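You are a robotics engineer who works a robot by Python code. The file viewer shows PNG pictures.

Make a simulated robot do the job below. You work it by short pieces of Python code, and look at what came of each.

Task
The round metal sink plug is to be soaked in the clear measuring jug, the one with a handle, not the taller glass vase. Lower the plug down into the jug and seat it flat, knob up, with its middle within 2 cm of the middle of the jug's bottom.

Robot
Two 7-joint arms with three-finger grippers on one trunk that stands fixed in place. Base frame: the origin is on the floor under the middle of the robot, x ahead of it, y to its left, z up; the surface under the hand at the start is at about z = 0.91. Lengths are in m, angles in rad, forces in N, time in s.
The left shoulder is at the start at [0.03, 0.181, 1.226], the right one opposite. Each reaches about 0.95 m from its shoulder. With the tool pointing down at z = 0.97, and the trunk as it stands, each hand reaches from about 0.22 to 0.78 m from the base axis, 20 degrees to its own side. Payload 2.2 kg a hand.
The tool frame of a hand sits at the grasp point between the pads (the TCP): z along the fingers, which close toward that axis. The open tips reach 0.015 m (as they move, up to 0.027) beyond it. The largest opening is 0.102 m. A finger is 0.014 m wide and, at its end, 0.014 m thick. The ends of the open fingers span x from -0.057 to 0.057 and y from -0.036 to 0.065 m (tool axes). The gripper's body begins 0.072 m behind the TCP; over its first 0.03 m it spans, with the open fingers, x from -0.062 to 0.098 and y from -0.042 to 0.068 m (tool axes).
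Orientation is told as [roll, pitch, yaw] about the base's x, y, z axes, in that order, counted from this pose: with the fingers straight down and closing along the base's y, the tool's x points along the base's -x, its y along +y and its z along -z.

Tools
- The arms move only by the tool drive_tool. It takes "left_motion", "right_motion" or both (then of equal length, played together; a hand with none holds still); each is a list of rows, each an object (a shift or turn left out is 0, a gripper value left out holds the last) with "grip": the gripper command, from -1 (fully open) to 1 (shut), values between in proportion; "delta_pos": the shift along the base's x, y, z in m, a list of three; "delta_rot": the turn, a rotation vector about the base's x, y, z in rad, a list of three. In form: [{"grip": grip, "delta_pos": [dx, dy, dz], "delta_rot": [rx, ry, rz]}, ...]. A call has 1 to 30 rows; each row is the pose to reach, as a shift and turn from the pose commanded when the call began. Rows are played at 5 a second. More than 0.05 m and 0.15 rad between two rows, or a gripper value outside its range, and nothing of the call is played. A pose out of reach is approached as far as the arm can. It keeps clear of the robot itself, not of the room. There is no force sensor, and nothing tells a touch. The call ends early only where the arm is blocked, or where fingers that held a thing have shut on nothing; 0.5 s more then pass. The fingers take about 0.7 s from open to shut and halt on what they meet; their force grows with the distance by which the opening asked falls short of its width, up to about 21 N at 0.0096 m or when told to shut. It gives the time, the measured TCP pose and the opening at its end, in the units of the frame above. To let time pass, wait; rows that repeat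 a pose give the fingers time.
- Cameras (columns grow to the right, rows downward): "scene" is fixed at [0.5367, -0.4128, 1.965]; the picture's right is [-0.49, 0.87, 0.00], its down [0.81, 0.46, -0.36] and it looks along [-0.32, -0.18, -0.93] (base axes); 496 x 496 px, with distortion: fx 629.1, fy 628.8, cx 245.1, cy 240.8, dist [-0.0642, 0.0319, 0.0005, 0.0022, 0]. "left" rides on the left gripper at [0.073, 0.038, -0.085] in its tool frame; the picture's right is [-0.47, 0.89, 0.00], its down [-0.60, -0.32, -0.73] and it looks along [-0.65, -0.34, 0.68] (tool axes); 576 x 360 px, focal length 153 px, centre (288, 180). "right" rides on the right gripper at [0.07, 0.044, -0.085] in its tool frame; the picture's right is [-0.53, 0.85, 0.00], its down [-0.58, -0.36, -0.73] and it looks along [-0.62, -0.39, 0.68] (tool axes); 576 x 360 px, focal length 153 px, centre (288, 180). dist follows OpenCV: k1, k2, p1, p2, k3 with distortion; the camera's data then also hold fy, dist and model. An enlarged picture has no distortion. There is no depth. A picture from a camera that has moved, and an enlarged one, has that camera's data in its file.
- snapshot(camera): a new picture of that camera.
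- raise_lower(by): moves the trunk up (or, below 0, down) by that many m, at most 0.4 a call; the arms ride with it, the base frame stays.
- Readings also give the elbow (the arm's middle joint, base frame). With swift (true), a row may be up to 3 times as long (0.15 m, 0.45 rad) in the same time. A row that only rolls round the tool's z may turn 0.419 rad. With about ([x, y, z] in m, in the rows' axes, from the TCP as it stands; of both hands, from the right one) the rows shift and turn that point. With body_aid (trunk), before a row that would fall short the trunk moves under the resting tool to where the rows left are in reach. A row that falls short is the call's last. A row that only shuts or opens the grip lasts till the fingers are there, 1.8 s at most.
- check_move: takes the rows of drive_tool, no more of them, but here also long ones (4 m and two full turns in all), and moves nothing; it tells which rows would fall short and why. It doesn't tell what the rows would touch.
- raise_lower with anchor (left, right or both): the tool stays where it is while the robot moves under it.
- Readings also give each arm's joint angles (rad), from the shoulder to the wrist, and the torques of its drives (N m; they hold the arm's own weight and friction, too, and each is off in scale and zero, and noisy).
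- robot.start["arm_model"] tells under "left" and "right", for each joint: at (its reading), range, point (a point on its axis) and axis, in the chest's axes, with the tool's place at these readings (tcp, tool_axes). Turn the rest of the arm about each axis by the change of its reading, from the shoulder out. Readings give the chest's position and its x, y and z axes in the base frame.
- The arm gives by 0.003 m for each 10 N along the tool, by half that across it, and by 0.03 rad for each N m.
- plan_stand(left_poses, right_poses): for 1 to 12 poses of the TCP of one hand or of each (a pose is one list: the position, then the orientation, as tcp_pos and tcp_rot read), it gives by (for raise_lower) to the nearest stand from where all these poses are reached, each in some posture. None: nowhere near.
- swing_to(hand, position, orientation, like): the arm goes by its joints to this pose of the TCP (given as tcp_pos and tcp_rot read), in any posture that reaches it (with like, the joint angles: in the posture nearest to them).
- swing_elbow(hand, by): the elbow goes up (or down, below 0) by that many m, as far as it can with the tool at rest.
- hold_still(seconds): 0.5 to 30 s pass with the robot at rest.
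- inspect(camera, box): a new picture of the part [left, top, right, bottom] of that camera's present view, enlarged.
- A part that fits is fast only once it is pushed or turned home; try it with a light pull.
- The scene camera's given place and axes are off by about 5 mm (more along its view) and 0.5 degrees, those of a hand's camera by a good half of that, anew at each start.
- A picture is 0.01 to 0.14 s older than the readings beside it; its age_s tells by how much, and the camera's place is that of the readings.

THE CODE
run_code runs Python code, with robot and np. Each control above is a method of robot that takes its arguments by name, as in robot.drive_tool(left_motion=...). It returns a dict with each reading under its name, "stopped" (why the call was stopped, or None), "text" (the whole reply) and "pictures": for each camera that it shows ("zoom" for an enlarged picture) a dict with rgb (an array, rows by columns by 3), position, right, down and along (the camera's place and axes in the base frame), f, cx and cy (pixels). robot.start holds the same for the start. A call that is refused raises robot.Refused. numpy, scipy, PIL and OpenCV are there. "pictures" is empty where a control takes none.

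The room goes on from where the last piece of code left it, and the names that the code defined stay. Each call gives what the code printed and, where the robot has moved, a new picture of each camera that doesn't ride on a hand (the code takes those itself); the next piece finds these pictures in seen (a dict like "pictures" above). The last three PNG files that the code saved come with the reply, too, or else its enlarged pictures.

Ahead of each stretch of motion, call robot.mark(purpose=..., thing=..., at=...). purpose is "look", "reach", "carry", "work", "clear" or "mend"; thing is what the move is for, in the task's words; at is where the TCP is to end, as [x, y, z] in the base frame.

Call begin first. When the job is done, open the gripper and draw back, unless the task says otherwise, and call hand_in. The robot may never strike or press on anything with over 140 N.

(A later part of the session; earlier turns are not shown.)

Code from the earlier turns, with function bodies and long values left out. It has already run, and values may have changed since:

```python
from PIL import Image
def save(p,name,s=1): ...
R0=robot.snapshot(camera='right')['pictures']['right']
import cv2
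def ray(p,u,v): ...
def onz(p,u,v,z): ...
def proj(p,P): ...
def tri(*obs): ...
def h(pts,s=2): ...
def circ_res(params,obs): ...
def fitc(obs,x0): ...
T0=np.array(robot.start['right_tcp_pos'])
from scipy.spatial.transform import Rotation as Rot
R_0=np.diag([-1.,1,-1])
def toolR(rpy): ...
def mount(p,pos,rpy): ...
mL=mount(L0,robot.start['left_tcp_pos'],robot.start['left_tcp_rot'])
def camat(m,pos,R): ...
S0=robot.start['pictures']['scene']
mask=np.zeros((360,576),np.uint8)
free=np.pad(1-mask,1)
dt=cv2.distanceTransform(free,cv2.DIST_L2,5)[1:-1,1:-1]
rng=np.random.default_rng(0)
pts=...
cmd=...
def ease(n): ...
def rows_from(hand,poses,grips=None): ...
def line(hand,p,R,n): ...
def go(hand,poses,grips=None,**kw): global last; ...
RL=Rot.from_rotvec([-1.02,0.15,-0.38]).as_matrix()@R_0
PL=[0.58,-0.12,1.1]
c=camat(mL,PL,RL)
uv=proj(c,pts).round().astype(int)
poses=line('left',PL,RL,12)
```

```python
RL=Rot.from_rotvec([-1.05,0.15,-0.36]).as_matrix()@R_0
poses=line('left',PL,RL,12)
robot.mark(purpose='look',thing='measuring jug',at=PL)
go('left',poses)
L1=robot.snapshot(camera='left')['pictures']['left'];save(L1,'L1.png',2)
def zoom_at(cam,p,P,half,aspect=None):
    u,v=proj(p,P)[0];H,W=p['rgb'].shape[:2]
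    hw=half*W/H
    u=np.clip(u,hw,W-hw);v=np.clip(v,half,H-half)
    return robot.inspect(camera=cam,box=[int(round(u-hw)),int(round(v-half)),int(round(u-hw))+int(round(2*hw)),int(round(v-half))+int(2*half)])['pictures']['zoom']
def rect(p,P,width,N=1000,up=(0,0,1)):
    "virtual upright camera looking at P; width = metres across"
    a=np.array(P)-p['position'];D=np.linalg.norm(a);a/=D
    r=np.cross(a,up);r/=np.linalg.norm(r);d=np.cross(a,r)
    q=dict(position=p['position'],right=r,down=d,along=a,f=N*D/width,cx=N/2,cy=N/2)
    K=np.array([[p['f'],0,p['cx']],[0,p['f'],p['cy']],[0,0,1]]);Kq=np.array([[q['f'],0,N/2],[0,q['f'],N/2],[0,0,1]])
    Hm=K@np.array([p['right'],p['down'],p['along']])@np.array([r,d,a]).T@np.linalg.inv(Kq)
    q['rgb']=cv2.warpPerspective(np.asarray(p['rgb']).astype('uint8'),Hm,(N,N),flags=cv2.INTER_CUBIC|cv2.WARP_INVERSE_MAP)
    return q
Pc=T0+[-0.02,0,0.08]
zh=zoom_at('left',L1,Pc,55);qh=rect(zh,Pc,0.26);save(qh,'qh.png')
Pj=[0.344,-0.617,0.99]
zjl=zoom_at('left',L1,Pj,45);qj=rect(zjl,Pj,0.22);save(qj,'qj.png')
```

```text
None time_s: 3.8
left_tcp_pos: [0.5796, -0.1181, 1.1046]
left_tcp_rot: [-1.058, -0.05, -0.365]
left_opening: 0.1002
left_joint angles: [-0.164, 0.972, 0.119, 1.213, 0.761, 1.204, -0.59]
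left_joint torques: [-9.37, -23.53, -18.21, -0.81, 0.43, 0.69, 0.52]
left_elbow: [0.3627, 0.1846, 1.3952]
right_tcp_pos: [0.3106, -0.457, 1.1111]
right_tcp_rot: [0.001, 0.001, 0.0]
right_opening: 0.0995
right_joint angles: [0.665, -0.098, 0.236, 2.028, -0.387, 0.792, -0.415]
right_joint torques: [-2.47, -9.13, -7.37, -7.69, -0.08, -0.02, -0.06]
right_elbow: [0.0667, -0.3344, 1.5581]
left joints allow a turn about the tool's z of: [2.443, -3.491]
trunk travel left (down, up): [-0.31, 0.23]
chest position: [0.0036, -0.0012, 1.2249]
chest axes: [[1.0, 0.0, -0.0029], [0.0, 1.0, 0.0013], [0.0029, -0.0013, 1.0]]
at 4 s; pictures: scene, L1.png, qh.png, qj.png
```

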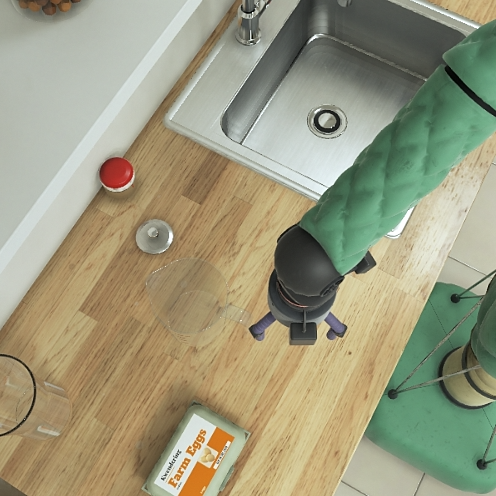

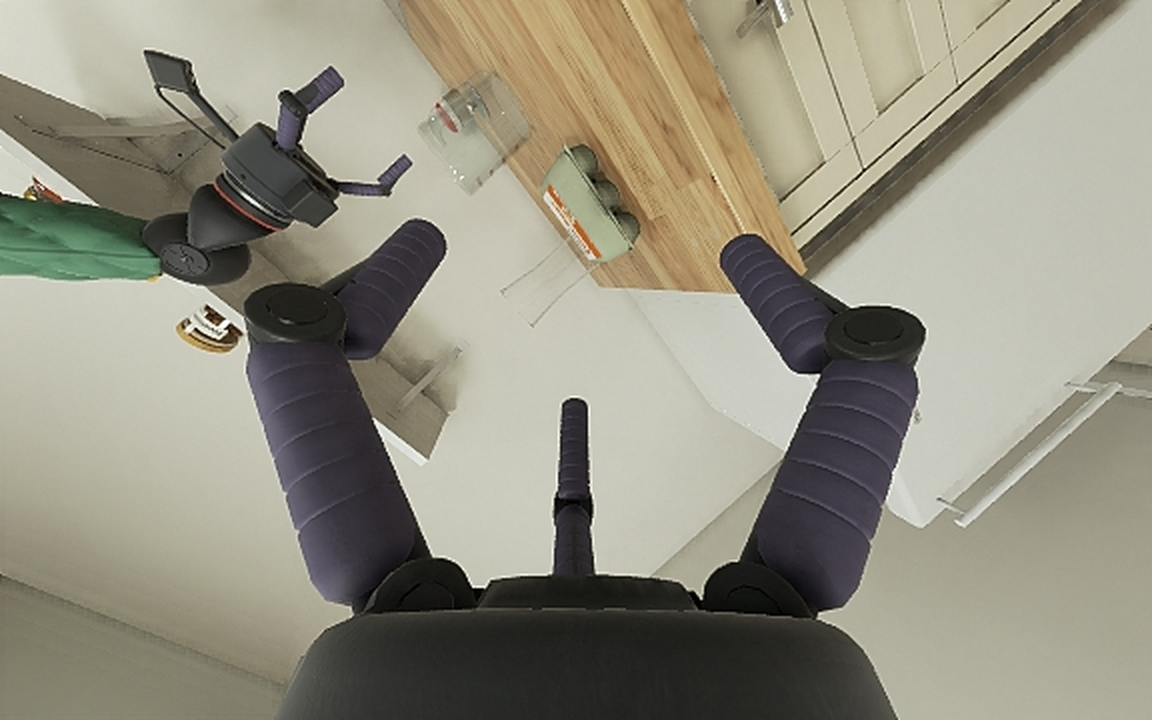

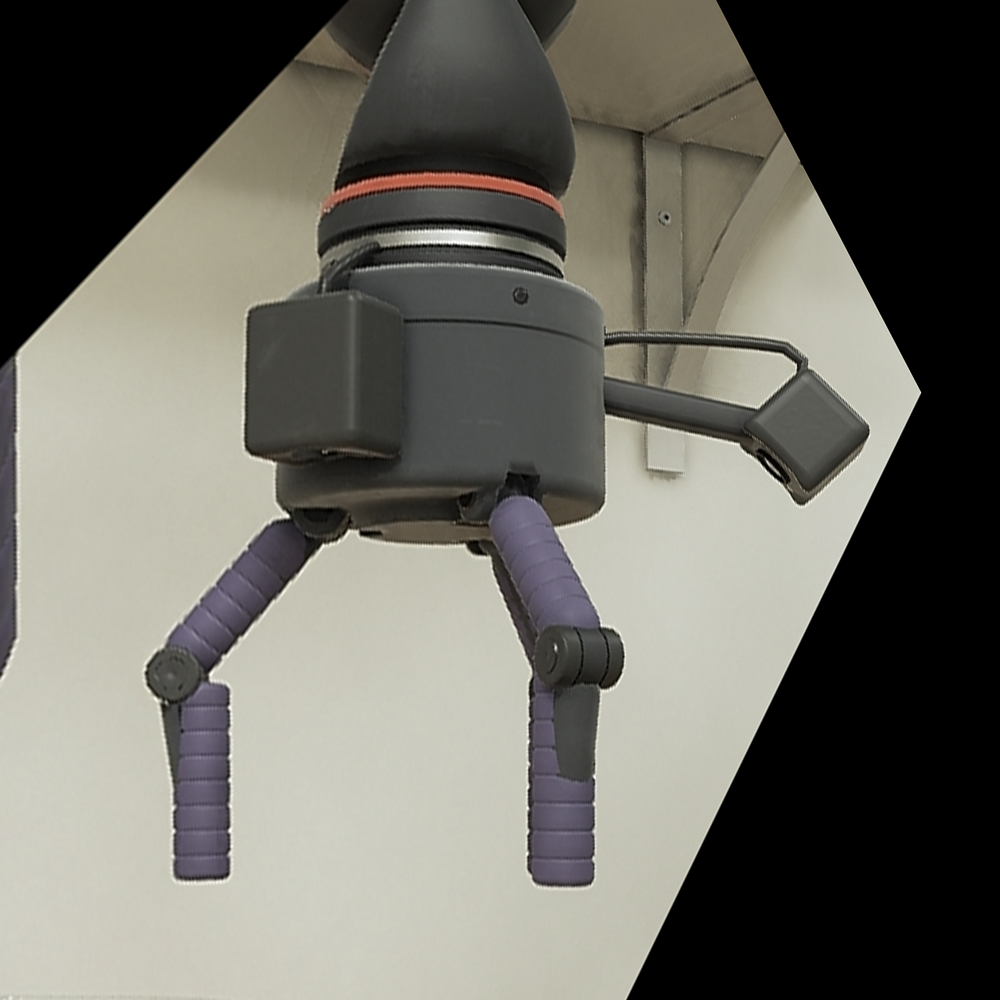

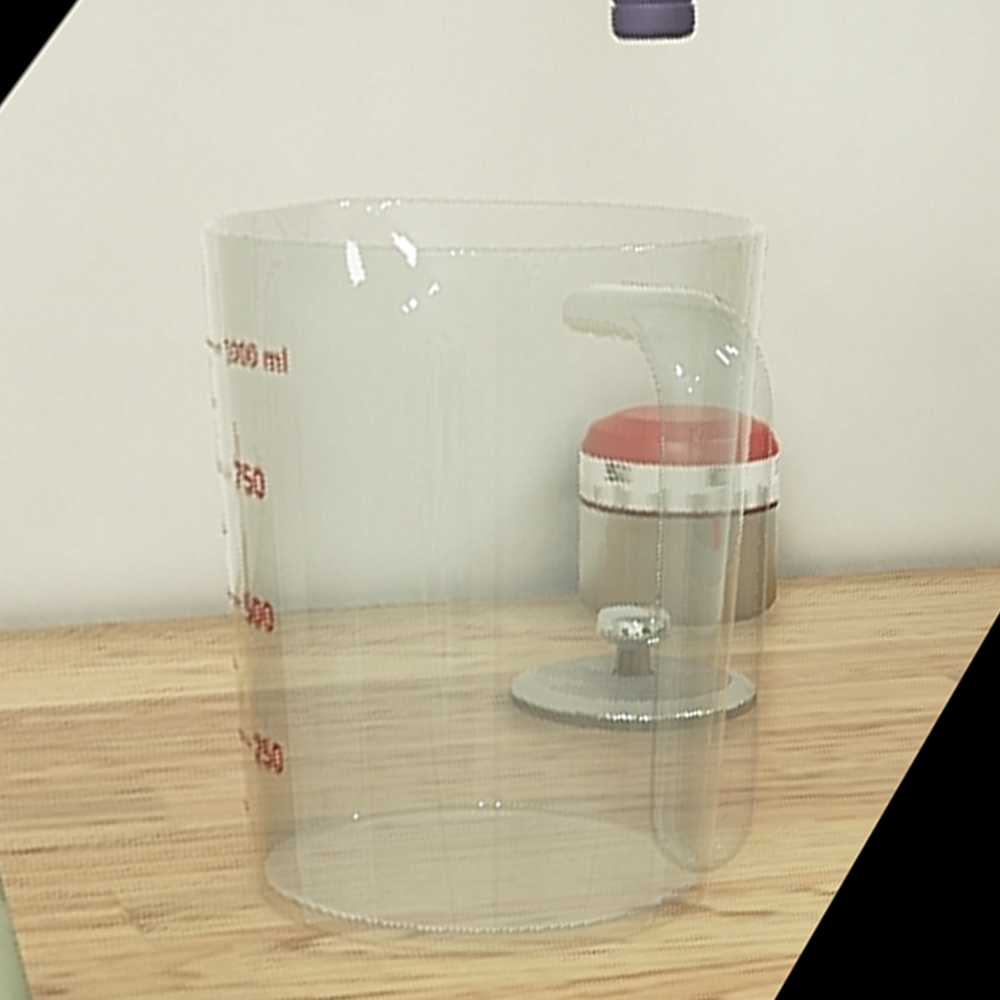

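```python
def onplane(p,u,v,P0,n):
    o,d=ray(p,u,v);n=np.array(n,float);return o+d*((np.array(P0)-o)@n)/(d@n)
T0=np.array(last['right_tcp_pos'])
def az(a): a=np.radians(a);return np.array([np.cos(a),np.sin(a),0])
def prof(p,uv,a,P0,off=0):
    X=onplane(p,*uv,P0+off*az(a+90),az(a+90))-P0;return np.round([X@az(a),X[2]],4)
print('axis',proj(qh,[T0,T0+[0,0,.072],T0+[0,0,.13]]),'cam',proj(qh,R0['position']))
for nm,uv in dict(bodyL=(275,495),bodyR=(606,500),bodytopR=(604,300),br0u=(606,414),br1u=(745,443),br0t=(606,378),br1t=(752,408),camlow=(803,504),camout=(870,430),camtop=(806,368),camin=(742,430),lens=(772,465),wristL=(318,240),wristR=(567,240),w2R=(576,150)).items():
    print(nm,prof(qh,uv,148,T0))
for nm,uv in dict(tipc=(201,882),tipin=(229,878),tipout=(174,878),knuck=(172,674),knuckout=(146,674),disttop=(215,683),piv=(315,512)).items():
    print(nm,prof(qh,uv,-30,T0))
# box: outer face at radial r
for r in (0.060,0.063,0.066):
    s=''
    for uv in [(246,305),(246,452),(355,293),(355,445)]:
        X=onplane(qh,*uv,T0+r*az(30),az(30))-T0;s+=' (%.4f %.4f)'%(X@az(120),X[2])
    print(r,s)
print('box side',[prof(qh,uv,30,T0,0.016) for uv in [(355,293),(355,445),(403,315),(402,456)]],[prof(qh,uv,30,T0,-0.016) for uv in [(245,452)]])
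J=np.array([0.344,-0.617,0]);aj=np.degrees(np.arctan2(*(qj['position']-J)[1::-1]));print(aj)
for nm,uv in dict(rimL=(203,230),rimR=(767,228),botinL=(264,865),botinR=(712,865),botoutL=(247,880)).items(): print(nm,prof(qj,uv,aj+90,J))
for nm,uv,r in (('rimnear',(485,249),.059),('rimfar',(560,201),-.056),('botnear',(488,930),.048),('botfar',(488,804),-.048),('outnear',(488,952),.052),('handle',(620,287),.06)):
    print(nm,onplane(qj,*uv,J+r*az(aj),az(aj)).round(4))
Pp=np.array([0.2535,-0.7607,0.925])
zpl=zoom_at('left',L1,Pp,15);qp=rect(zpl,Pp,0.09);save(qp,'qp.png')
zb=zoom_at('left',L1,T0+[-0.055,0.035,0.095],25);qb=rect(zb,T0+[-0.055,0.035,0.095],0.1);save(qb,'qb.png')
zs=rect(L1,[0.25,-0.8,1.25],1.3);save(zs,'qs.png')
```

```text
axis [[430.17284735 809.91130062]
 [431.71242627 523.87941875]
 [432.90413165 302.47749744]] cam [[756.40298407 475.47996988]]
bodyL [-0.0403  0.0797]
bodyR [0.0444 0.0778]
bodytopR [0.0443 0.1301]
br0u [0.0446 0.1001]
br1u [0.0798 0.0923]
br0t [0.0446 0.1095]
br1t [0.0818 0.1013]
camlow [0.0941 0.0764]
camout [0.1115 0.0953]
camtop [0.0957 0.1116]
camin [0.0791 0.0956]
lens [0.0865 0.0865]
wristL [-0.0302  0.1471]
wristR [0.0348 0.1463]
w2R [0.0373 0.1706]
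tipc [ 0.0568 -0.0177]
tipin [ 0.0498 -0.0167]
tipout [ 0.0635 -0.0167]
knuck [0.0653 0.0339]
knuckout [0.0718 0.0339]
disttop [0.0544 0.0316]
piv [0.0298 0.0751]
0.06  (-0.0141 0.1178) (-0.0132 0.0823) (0.0172 0.1164) (0.0177 0.0811)
0.063  (-0.0117 0.1168) (-0.0109 0.0817) (0.0193 0.1155) (0.0198 0.0804)
0.066  (-0.0094 0.1158) (-0.0085 0.0810) (0.0214 0.1145) (0.0219 0.0797)
box side [array([0.0583, 0.117 ]), array([0.0576, 0.0816]), array([0.0382, 0.1162]), array([0.0382, 0.0821])] [array([0.0568, 0.0831])]
71.81832163726489
rimL [-0.0643  1.0494]
rimR [0.0578 1.0498]
botinL [-0.0531  0.9065]
botinR [0.0477 0.9065]
botoutL [-0.057  0.903]
rimnear [ 0.3652 -0.5619  1.0511]
rimfar [ 0.3131 -0.6658  1.0511]
botnear [ 0.3614 -0.5722  0.9074]
botfar [ 0.3318 -0.6635  0.9067]
outnear [ 0.3626 -0.5684  0.9039]
handle [ 0.3403 -0.5526  1.0437]
at 4 s; pictures: qp.png, qb.png, qs.png
```

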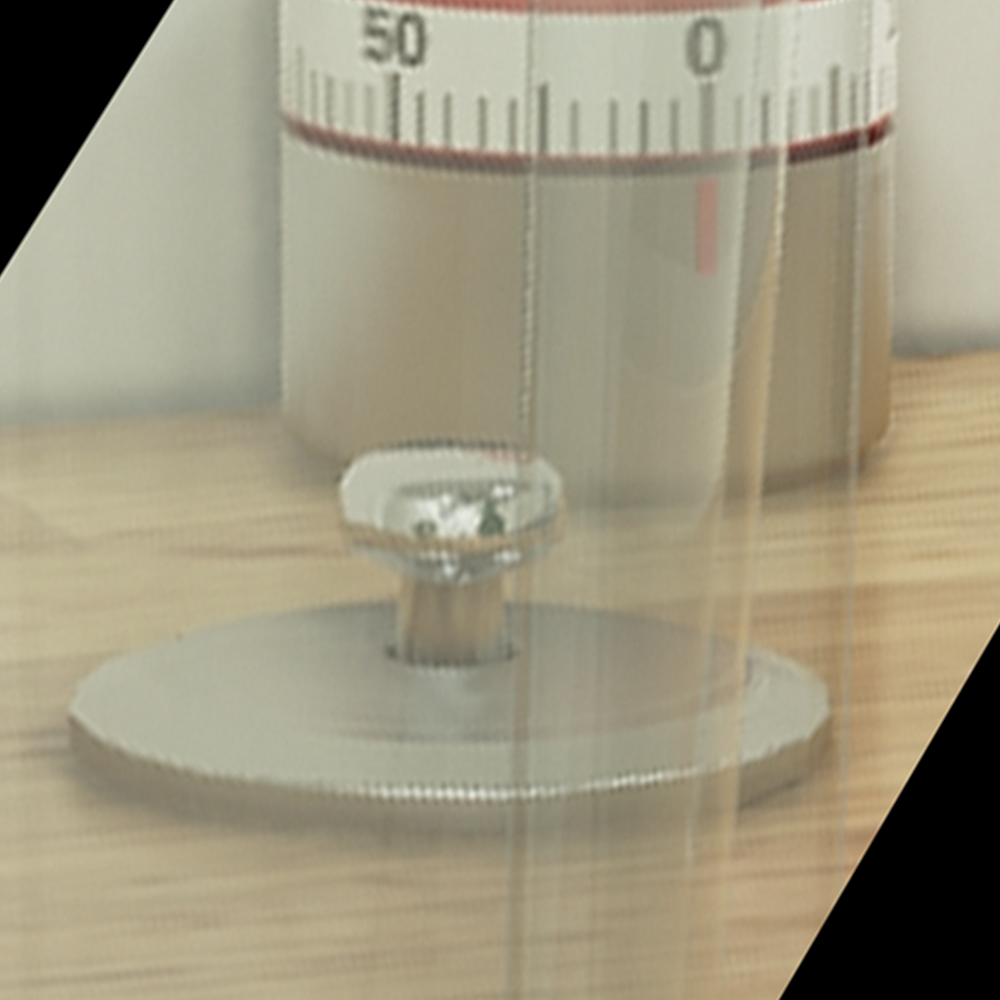

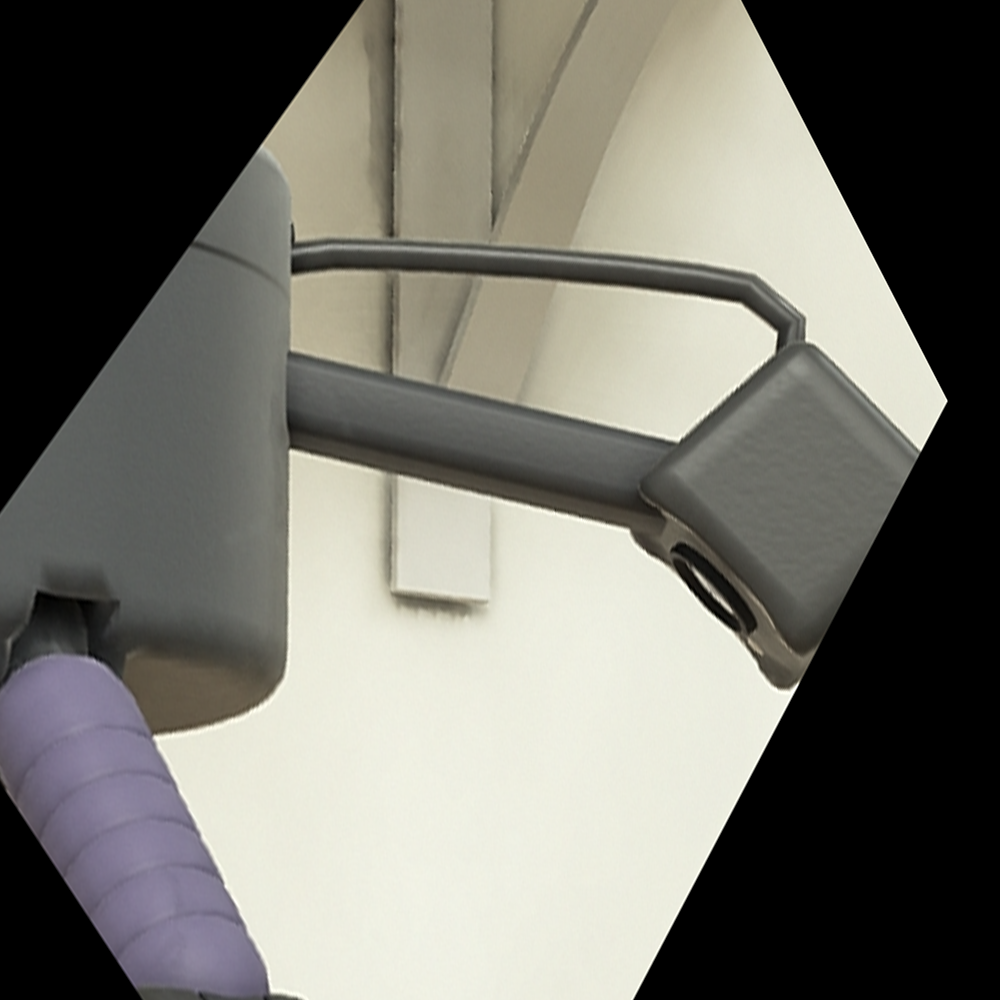

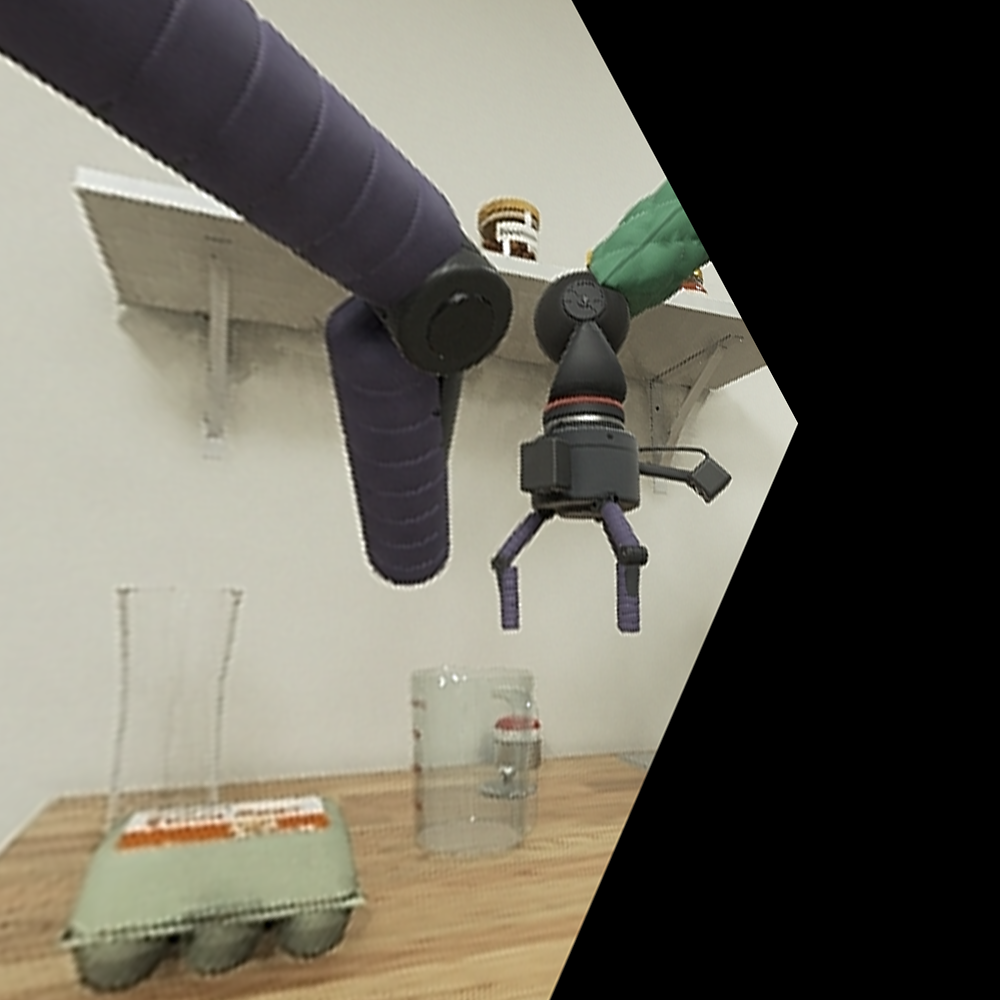

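```python
def enh(p,name,lo=1,hi=99.5):
    a=np.asarray(p['rgb']).astype(float);m=a.sum(2)>0
    l,hh=np.percentile(a[m],lo),np.percentile(a[m],hi)
    Image.fromarray(np.clip((a-l)/(hh-l)*255,0,255).astype('uint8')).save(name)
def zoom_avg(cam,p,P,half,n=4):
    zs=[zoom_at(cam,p,P,half) for i in range(n)];z=dict(zs[0]);z['rgb']=np.mean([q['rgb'] for q in zs],0).round().astype('uint8');return z
Pr=[0.347,-0.618,1.04]
zrim=zoom_avg('left',L1,Pr,25);qrim=rect(zrim,Pr,0.14,N=1400);enh(qrim,'qrim.png',8)
Pb=[0.347,-0.618,0.915]
zbot=zoom_avg('left',L1,Pb,25);qbot=rect(zbot,Pb,0.14,N=1400);enh(qbot,'qbot.png',3)
zsj=[robot.inspect(camera='scene',box=[143,254,233,344])['pictures']['zoom'] for i in range(4)]
zs1=dict(zsj[0]);zs1['rgb']=np.mean([q['rgb'] for q in zsj],0).round().astype('uint8');save(zs1,'zs1.png',3)
```

```text
at 4 s; pictures: qrim.png, qbot.png, zs1.png
```

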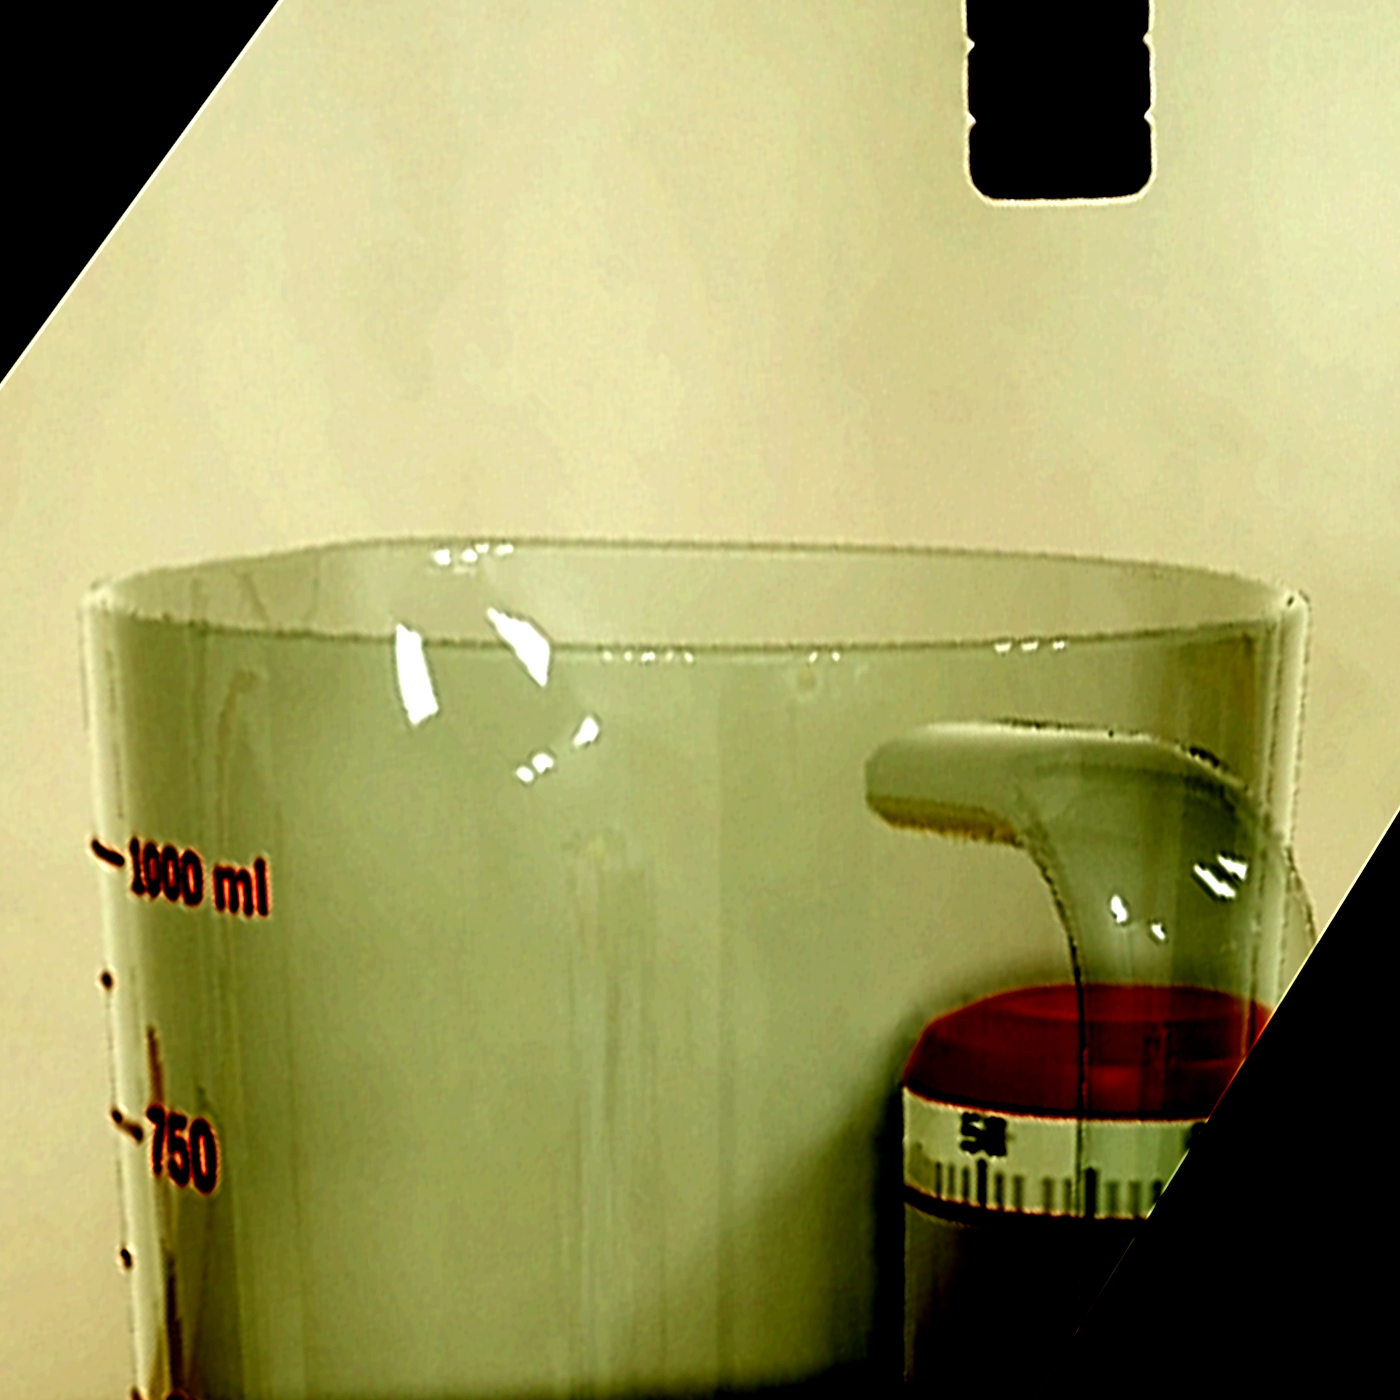

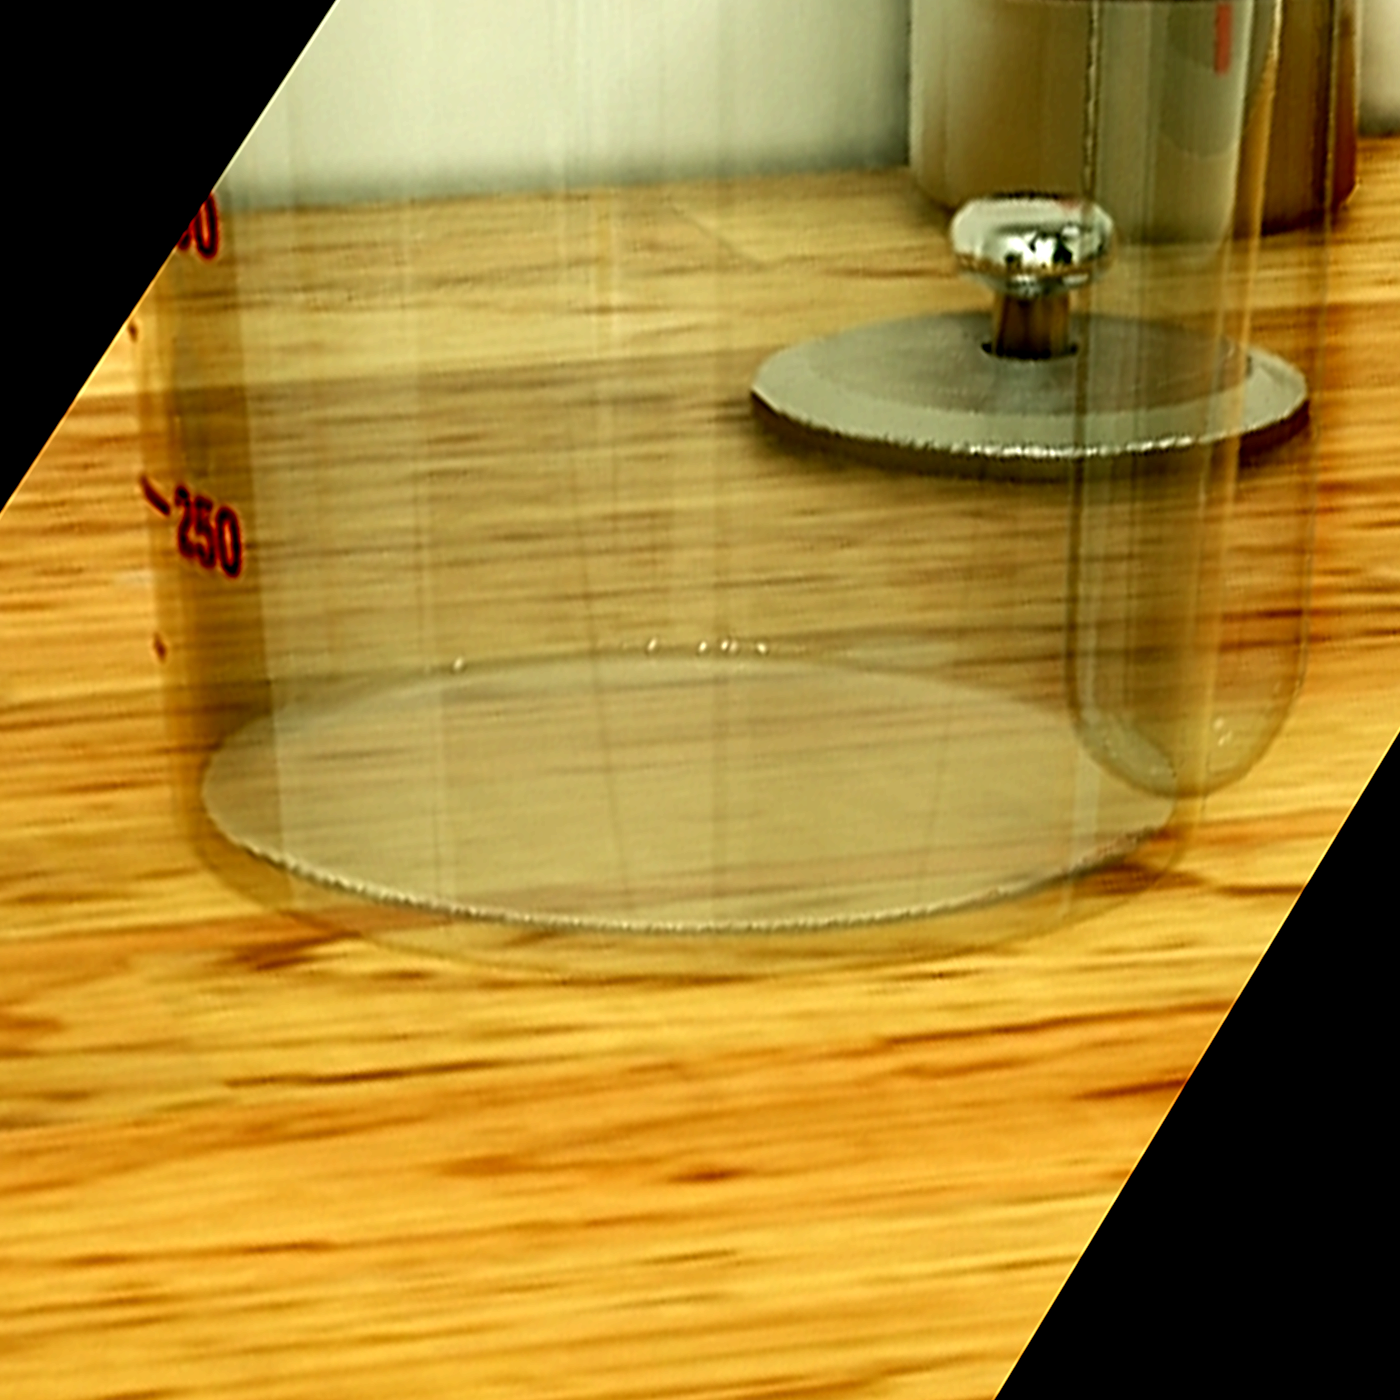

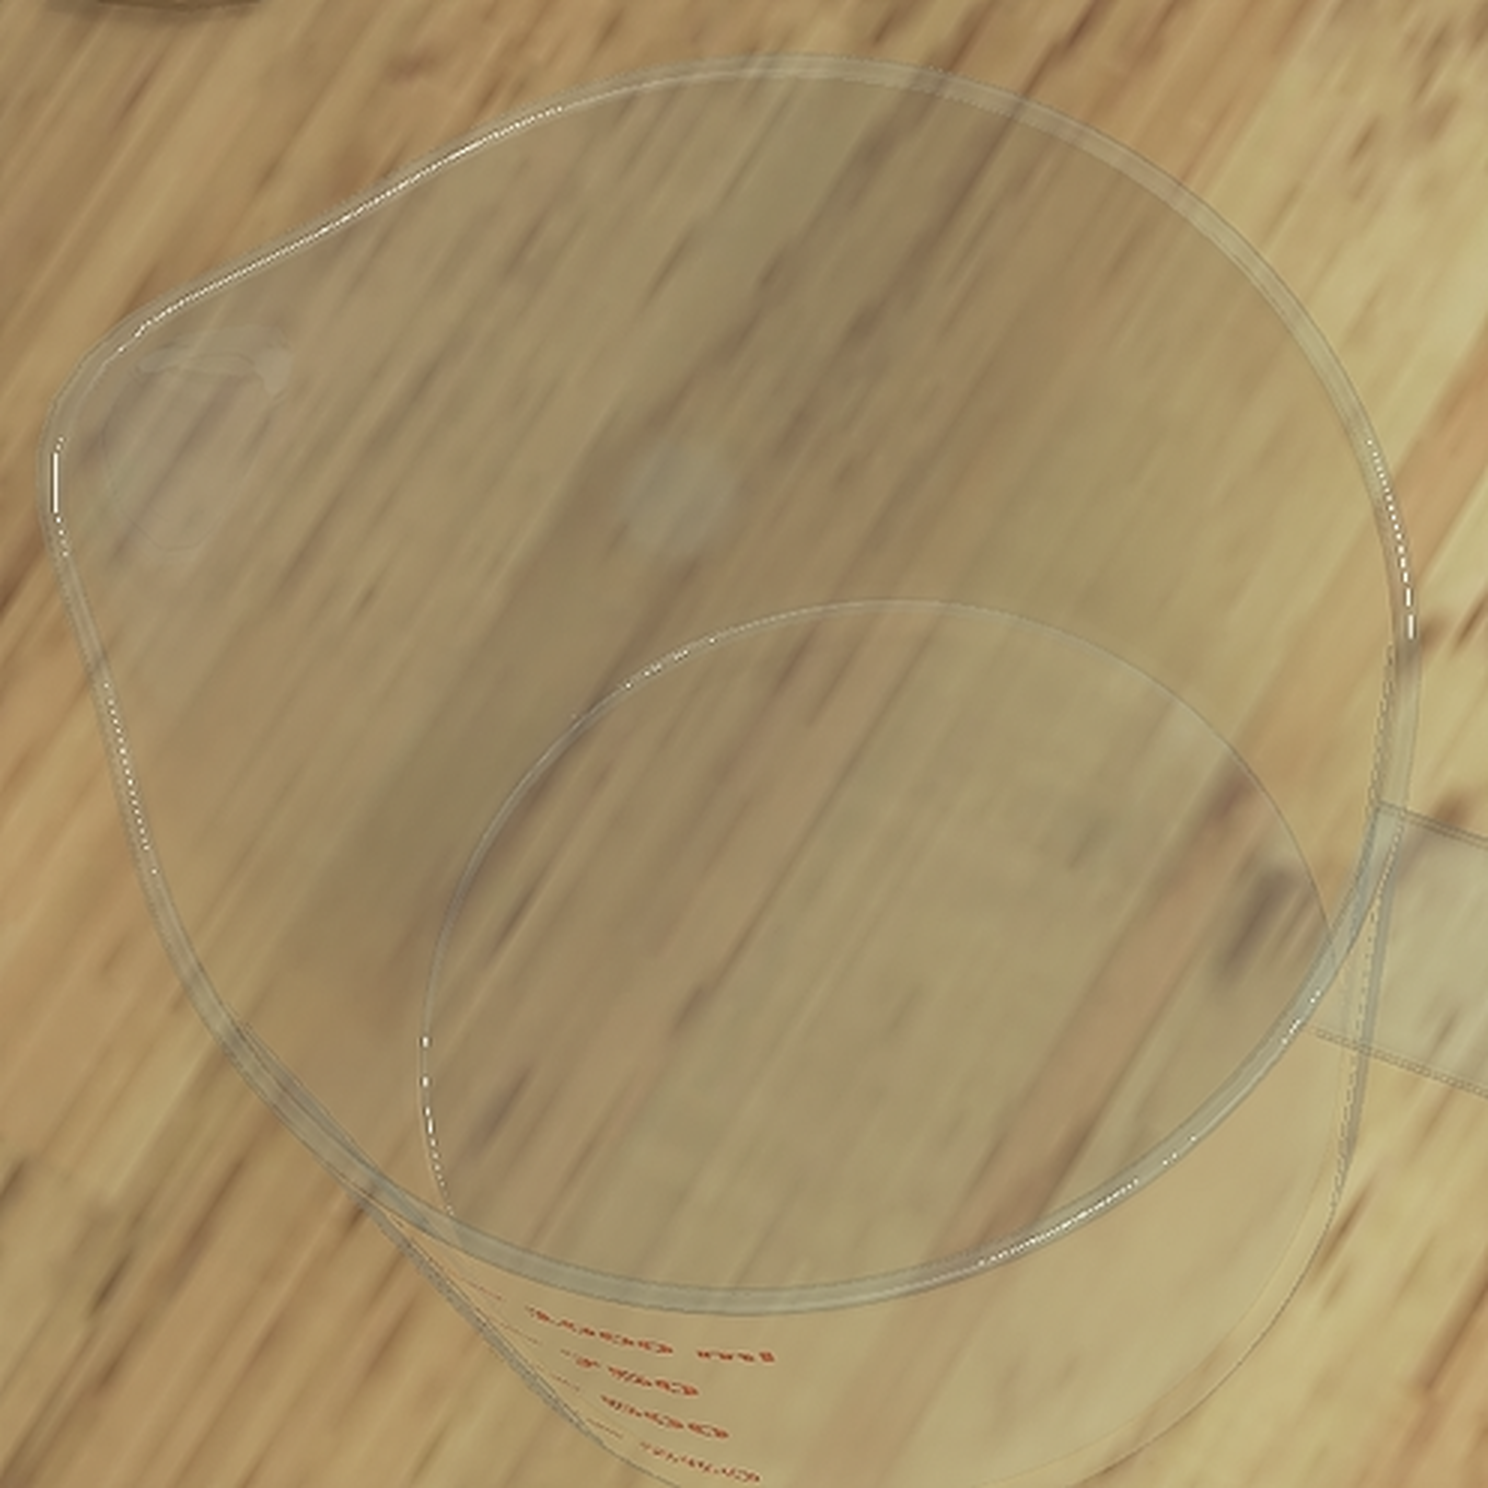

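```python
from scipy.optimize import minimize
def hand_pts():
    t=np.radians(np.arange(0,360,5));parts={}
    parts['body']=np.concatenate([np.c_[.0423*np.cos(t),.0423*np.sin(t),np.full_like(t,hh)] for hh in np.arange(.077,.131,.002)])
    parts['box']=np.array([r*az(30)+s*az(120)+[0,0,hh] for r in (.0605,) for s in np.linspace(-.016,.016,5) for hh in np.arange(.082,.118,.001)])
    parts['bracket']=np.array([r*az(148)+s*az(238)+[0,0,.1005-(r-.0425)*.222] for r in np.arange(.0425,.079,.001) for s in (-.006,0,.006)])
    parts['cam']=np.array([r*az(148)+s*az(238)+[0,0,.094-(r-.076)*1.0] for r in np.arange(.076,.093,.001) for s in (-.018,0,.018)])
    return parts
HP=hand_pts()
def wall_d(P,spout=None):
    r=np.hypot(P[:,0],P[:,1]);z=P[:,2];H=.1445
    zc=np.clip(z,0,H-.00125);rm=.0485+.00125+(.058-.0485)*zc/H
    if spout is not None:
        da=(np.degrees(np.arctan2(P[:,1],P[:,0]))-spout+180)%360-180
        rm=rm+.011*np.exp(-(da/19)**2)*np.clip((zc-(H-.025))/.025,0,1)**2
    d=np.hypot(r-rm,z-zc)-.00125
    return d,r>rm,z<H
def clear(x,tiph=.018,spout=None):
    R=Rot.from_rotvec([x[2],x[3],0]).as_matrix();out={}
    k=np.array([x[0],x[1],.022]);hk=-.029+(.022-tiph)
    for n,P in HP.items():
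        d,o,b=wall_d((P-[0,0,hk])@R.T+k,spout)
        if n in('body','box'): d=np.where(o&b,-d-.0025,d)
        if n=='bracket':
            Q=(P-[0,0,hk])@R.T+k;i=np.abs(np.hypot(Q[:,0],Q[:,1])-.0593)<.002
            d=Q[i,2]-.1445 if i.any() else d
        out[n]=d.min()
    out['plug']=.0487-.0342-np.hypot(x[0],x[1])
    return out
from scipy.optimize import differential_evolution as de
for spout in (None,30):
  for tiph in (.016,.018):
    for tl in (1e-6,.2):
        r=de(lambda x:-min(clear(x,tiph,spout).values()),[(-.014,.014)]*2+[(-tl,tl)]*2,seed=1,maxiter=120,tol=1e-4,polish=False)
        x=r.x;print(spout,tiph,x.round(4),'tilt %.1f toward %.0f'%(np.degrees(np.hypot(x[2],x[3])),np.degrees(np.arctan2(-x[2],x[3]))),{k:round(float(v)*1000,1) for k,v in clear(x,tiph,spout).items()})
# shelf
for y in (-.66,-.68,-.70,-.72):
    print(y,onplane(S0,100,137,[0,y,0],[0,1,0]).round(3),onplane(qs,75,190,[0,y,0],[0,1,0]).round(3),onplane(qs,530,280,[0,y,0],[0,1,0]).round(3))
print('wall line',onplane(qs,120,305,[0,-.903,0],[0,1,0]),'brackets',onplane(qs,213,456,[0,-.903,0],[0,1,0]),onplane(qs,660,492,[0,-.903,0],[0,1,0]))
```

```text
None 0.016 [-0.0136  0.003   0.      0.    ] tilt 0.0 toward -45 {'body': 0.3, 'box': 0.5, 'bracket': -0.1, 'cam': 29.1, 'plug': 0.6}
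None 0.016 [-0.012   0.0023  0.1182  0.0547] tilt 7.5 toward -65 {'body': 2.3, 'box': 2.3, 'bracket': 2.3, 'cam': 14.5, 'plug': 2.3}
None 0.018 [-0.0128  0.0012  0.      0.    ] tilt 0.0 toward -45 {'body': 1.5, 'box': 1.8, 'bracket': 1.4, 'cam': 27.4, 'plug': 1.7}
None 0.018 [-0.0108  0.003   0.1079  0.0321] tilt 6.5 toward -73 {'body': 3.3, 'box': 3.3, 'bracket': 3.3, 'cam': 16.8, 'plug': 3.3}
30 0.016 [-0.0137  0.004  -0.     -0.    ] tilt 0.0 toward 139 {'body': -0.1, 'box': -0.1, 'bracket': 0.1, 'cam': 29.7, 'plug': 0.2}
30 0.016 [-0.012   0.0024  0.1191  0.055 ] tilt 7.5 toward -65 {'body': 2.3, 'box': 2.3, 'bracket': 2.3, 'cam': 14.5, 'plug': 2.3}
30 0.018 [-0.0122  0.001   0.      0.    ] tilt 0.0 toward -44 {'body': 2.1, 'box': 1.9, 'bracket': 1.4, 'cam': 26.8, 'plug': 2.3}
30 0.018 [-0.0108  0.0028  0.1061  0.0344] tilt 6.4 toward -72 {'body': 3.4, 'box': 3.4, 'bracket': 3.4, 'cam': 16.6, 'plug': 3.4}
Traceback (most recent call last):
  File "code13", line 38, in <module>
    print(y,onplane(S0,100,137,[0,y,0],[0,1,0]).round(3),onplane(qs,75,190,[0,y,0],[0,1,0]).round(3),onplane(qs,530,280,[0,y,0],[0,1,0]).round(3))
                                                                 ^^
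NameError: name 'qs' is not defined
at 4 s; pictures: none, as the robot has not moved
```

```python
for tiph in (.017,.018,.019):
    for tl in (1e-6,.05,.08,.2):
        def obj(x):
            c=clear(x,tiph);return -min(c['body'],c['box'],c['plug'])+5*max(0,.001-c['bracket'])
        r=de(obj,[(-.014,.014)]*2+[(-tl,tl)]*2,seed=1,maxiter=100,tol=1e-4,polish=False)
        x=r.x;print(tiph,x.round(4),'tilt %.1f toward %.0f'%(np.degrees(np.hypot(x[2],x[3])),np.degrees(np.arctan2(-x[2],x[3]))),{k:round(float(v)*1000,1) for k,v in clear(x,tiph).items()})
qs=zs
for y in (-.66,-.68,-.70,-.72):
    print(y,onplane(S0,100,137,[0,y,0],[0,1,0]).round(3),onplane(qs,75,190,[0,y,0],[0,1,0]).round(3),onplane(qs,530,280,[0,y,0],[0,1,0]).round(3))
print('wall line',onplane(qs,120,305,[0,-.903,0],[0,1,0]),'brackets',onplane(qs,213,456,[0,-.903,0],[0,1,0]),onplane(qs,660,492,[0,-.903,0],[0,1,0]))
print(robot.plan_stand(right_poses=[[0.254,-0.761,0.95,0.09,0,0],[0.254,-0.761,1.12,0.09,0,0],[0.335,-0.617,1.12,0.09,0,0],[0.335,-0.617,0.955,0.09,0,0]])['text'])
```

```text
0.017 [-0.0133  0.0028  0.      0.    ] tilt 0.0 toward -45 {'body': 0.7, 'box': 0.7, 'bracket': 0.9, 'cam': 28.7, 'plug': 0.9}
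0.017 [-0.0103  0.0004  0.05    0.0129] tilt 3.0 toward -75 {'body': 4.2, 'box': 4.2, 'bracket': 1.0, 'cam': 20.5, 'plug': 4.2}
0.017 [-0.0093  0.0037  0.08    0.0031] tilt 4.6 toward -88 {'body': 4.2, 'box': 4.2, 'bracket': 1.0, 'cam': 20.5, 'plug': 4.5}
0.017 [-0.009   0.0048  0.0894  0.0006] tilt 5.1 toward -90 {'body': 4.3, 'box': 4.3, 'bracket': 1.0, 'cam': 20.5, 'plug': 4.3}
0.018 [-0.0113 -0.0015 -0.     -0.    ] tilt 0.0 toward 151 {'body': 3.0, 'box': 3.0, 'bracket': 1.0, 'cam': 24.8, 'plug': 3.1}
0.018 [-0.0081  0.0005  0.05   -0.0075] tilt 2.9 toward -98 {'body': 4.3, 'box': 4.3, 'bracket': 1.0, 'cam': 20.7, 'plug': 6.4}
0.018 [-0.0067  0.0038  0.0799 -0.0205] tilt 4.7 toward -104 {'body': 4.4, 'box': 4.4, 'bracket': 1.0, 'cam': 20.8, 'plug': 6.7}
0.018 [-0.0065  0.0052  0.092  -0.0235] tilt 5.4 toward -104 {'body': 4.5, 'box': 4.4, 'bracket': 1.0, 'cam': 20.8, 'plug': 6.2}
0.019 [-0.0088 -0.0051 -0.     -0.    ] tilt 0.0 toward 100 {'body': 4.2, 'box': 4.2, 'bracket': 1.1, 'cam': 20.9, 'plug': 4.3}
0.019 [-0.0057  0.0005  0.05   -0.0293] tilt 3.3 toward -120 {'body': 4.5, 'box': 4.5, 'bracket': 1.0, 'cam': 20.9, 'plug': 8.8}
0.019 [-0.005   0.0026  0.0682 -0.0363] tilt 4.4 toward -118 {'body': 4.5, 'box': 4.5, 'bracket': 1.0, 'cam': 20.9, 'plug': 8.9}
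0.019 [-0.005   0.0026  0.0683 -0.0362] tilt 4.4 toward -118 {'body': 4.5, 'box': 4.5, 'bracket': 1.0, 'cam': 20.9, 'plug': 8.9}
-0.66 [ 0.354 -0.66   1.494] [ 0.719 -0.66   1.49 ] [ 0.265 -0.66   1.485]
-0.68 [ 0.339 -0.68   1.456] [ 0.725 -0.68   1.502] [ 0.256 -0.68   1.496]
-0.7 [ 0.325 -0.7    1.418] [ 0.73  -0.7    1.513] [ 0.248 -0.7    1.508]
-0.72 [ 0.31 -0.72  1.38] [ 0.735 -0.72   1.525] [ 0.239 -0.72   1.519]
wall line [ 0.72184698 -0.903       1.48749763] brackets [ 0.60193539 -0.903       1.30252942] [-0.06455782 -0.903       1.29759469]
by: 0.0
at 4 s; pictures: scene
```

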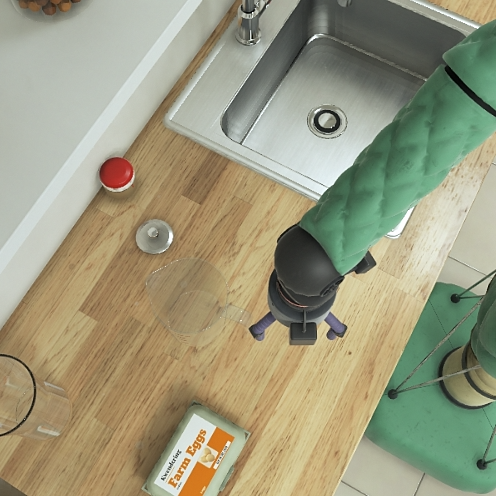

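```python
def bez(P,s):
    P=[np.array(p,float) for p in P]
    while len(P)>1: P=[a*(1-s)+b*s for a,b in zip(P[:-1],P[1:])]
    return P[0]
def curve(hand,ctrl,R,n):
    p0,Ra=cmd[hand];rv=Rot.from_matrix(R@Ra.T).as_rotvec()
    ss=np.linspace(0,1,400);Q=np.array([bez([p0]+ctrl,s) for s in ss]);L=np.r_[0,np.cumsum(np.linalg.norm(np.diff(Q,axis=0),axis=1))];L/=L[-1]
    return [(bez([p0]+ctrl,np.interp(e,L,ss)),Rot.from_rotvec(rv*e).as_matrix()@Ra) for e in ease(n)]
RG=Rot.from_rotvec([0.065,0.003,0]).as_matrix()@R_0
pre=[0.255,-0.761,0.977]
poses=curve('right',[[0.27,-0.66,1.12],[0.255,-0.765,1.13],pre],RG,16)
grips=[-1+1.12*min(1,(i+1)/8) for i in range(16)]
for (p,R),g in zip(poses,grips): print(p.round(3),round(g,2),'dist to jug axis %.3f'%np.hypot(p[0]-.345,p[1]+.617))
chk=robot.check_move(right_motion=rows_from('right',poses,grips))['text'];print(chk)
ok=all(p[2]-0.028>1.068 or np.hypot(p[0]-.345,p[1]+.617)>0.115 for p,R in poses)
print(ok)
if ok and 'every row' in chk:
    robot.mark(purpose='reach',thing='sink plug',at=[0.255,-0.761,0.95])
    go('right',poses,grips)
    R1=robot.snapshot(camera='right')['pictures']['right'];save(R1,'R1.png',2)
    zr3=robot.inspect(camera='right',box=[208,60,368,160])['pictures']['zoom'];save(zr3,'zr3.png',2)
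    L1=robot.snapshot(camera='left')['pictures']['left']
    Pq=[0.257,-0.762,0.945];qp2=rect(zoom_avg('left',L1,Pq,20),Pq,0.1);save(qp2,'qp2.png')
```

```text
[ 0.31  -0.461  1.111] -0.86 dist to jug axis 0.160
[ 0.308 -0.472  1.111] -0.72 dist to jug axis 0.150
[ 0.304 -0.49   1.112] -0.58 dist to jug axis 0.134
[ 0.299 -0.514  1.113] -0.44 dist to jug axis 0.113
[ 0.294 -0.543  1.114] -0.3 dist to jug axis 0.090
[ 0.287 -0.577  1.115] -0.16 dist to jug axis 0.070
[ 0.281 -0.614  1.115] -0.02 dist to jug axis 0.065
[ 0.274 -0.652  1.112] 0.12 dist to jug axis 0.079
[ 0.267 -0.689  1.104] 0.12 dist to jug axis 0.106
[ 0.262 -0.722  1.088] 0.12 dist to jug axis 0.134
[ 0.258 -0.744  1.062] 0.12 dist to jug axis 0.154
[ 0.256 -0.756  1.035] 0.12 dist to jug axis 0.165
[ 0.255 -0.76   1.01 ] 0.12 dist to jug axis 0.169
[ 0.255 -0.761  0.992] 0.12 dist to jug axis 0.170
[ 0.255 -0.761  0.981] 0.12 dist to jug axis 0.170
[ 0.255 -0.761  0.977] 0.12 dist to jug axis 0.170
every row is in reach
True
None time_s: 8.1
left_tcp_pos: [0.5797, -0.1179, 1.1046]
left_tcp_rot: [-1.058, -0.05, -0.365]
left_opening: 0.1002
left_joint angles: [-0.162, 0.97, 0.119, 1.215, 0.761, 1.206, -0.592]
left_joint torques: [-10.24, -23.66, -19.41, -0.83, 0.47, 0.68, 0.63]
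left_elbow: [0.3653, 0.185, 1.3913]
right_tcp_pos: [0.2555, -0.7591, 0.9777]
right_tcp_rot: [0.068, 0.001, 0.001]
right_opening: 0.0433
right_joint angles: [1.194, 0.635, 0.091, 1.18, -0.122, 0.972, -1.14]
right_joint torques: [-2.9, -18.82, -10.79, -8.91, -0.02, 0.21, -0.02]
right_elbow: [0.127, -0.5047, 1.391]
right joints allow a turn about the tool's z of: [4.014, -1.745]
trunk travel left (down, up): [-0.31, 0.23]
chest position: [0.0042, -0.0029, 1.2243]
chest axes: [[1.0, 0.0, -0.0029], [0.0, 1.0, 0.0024], [0.0029, -0.0024, 1.0]]
at 8 s; pictures: scene, R1.png, zr3.png, qp2.png
```

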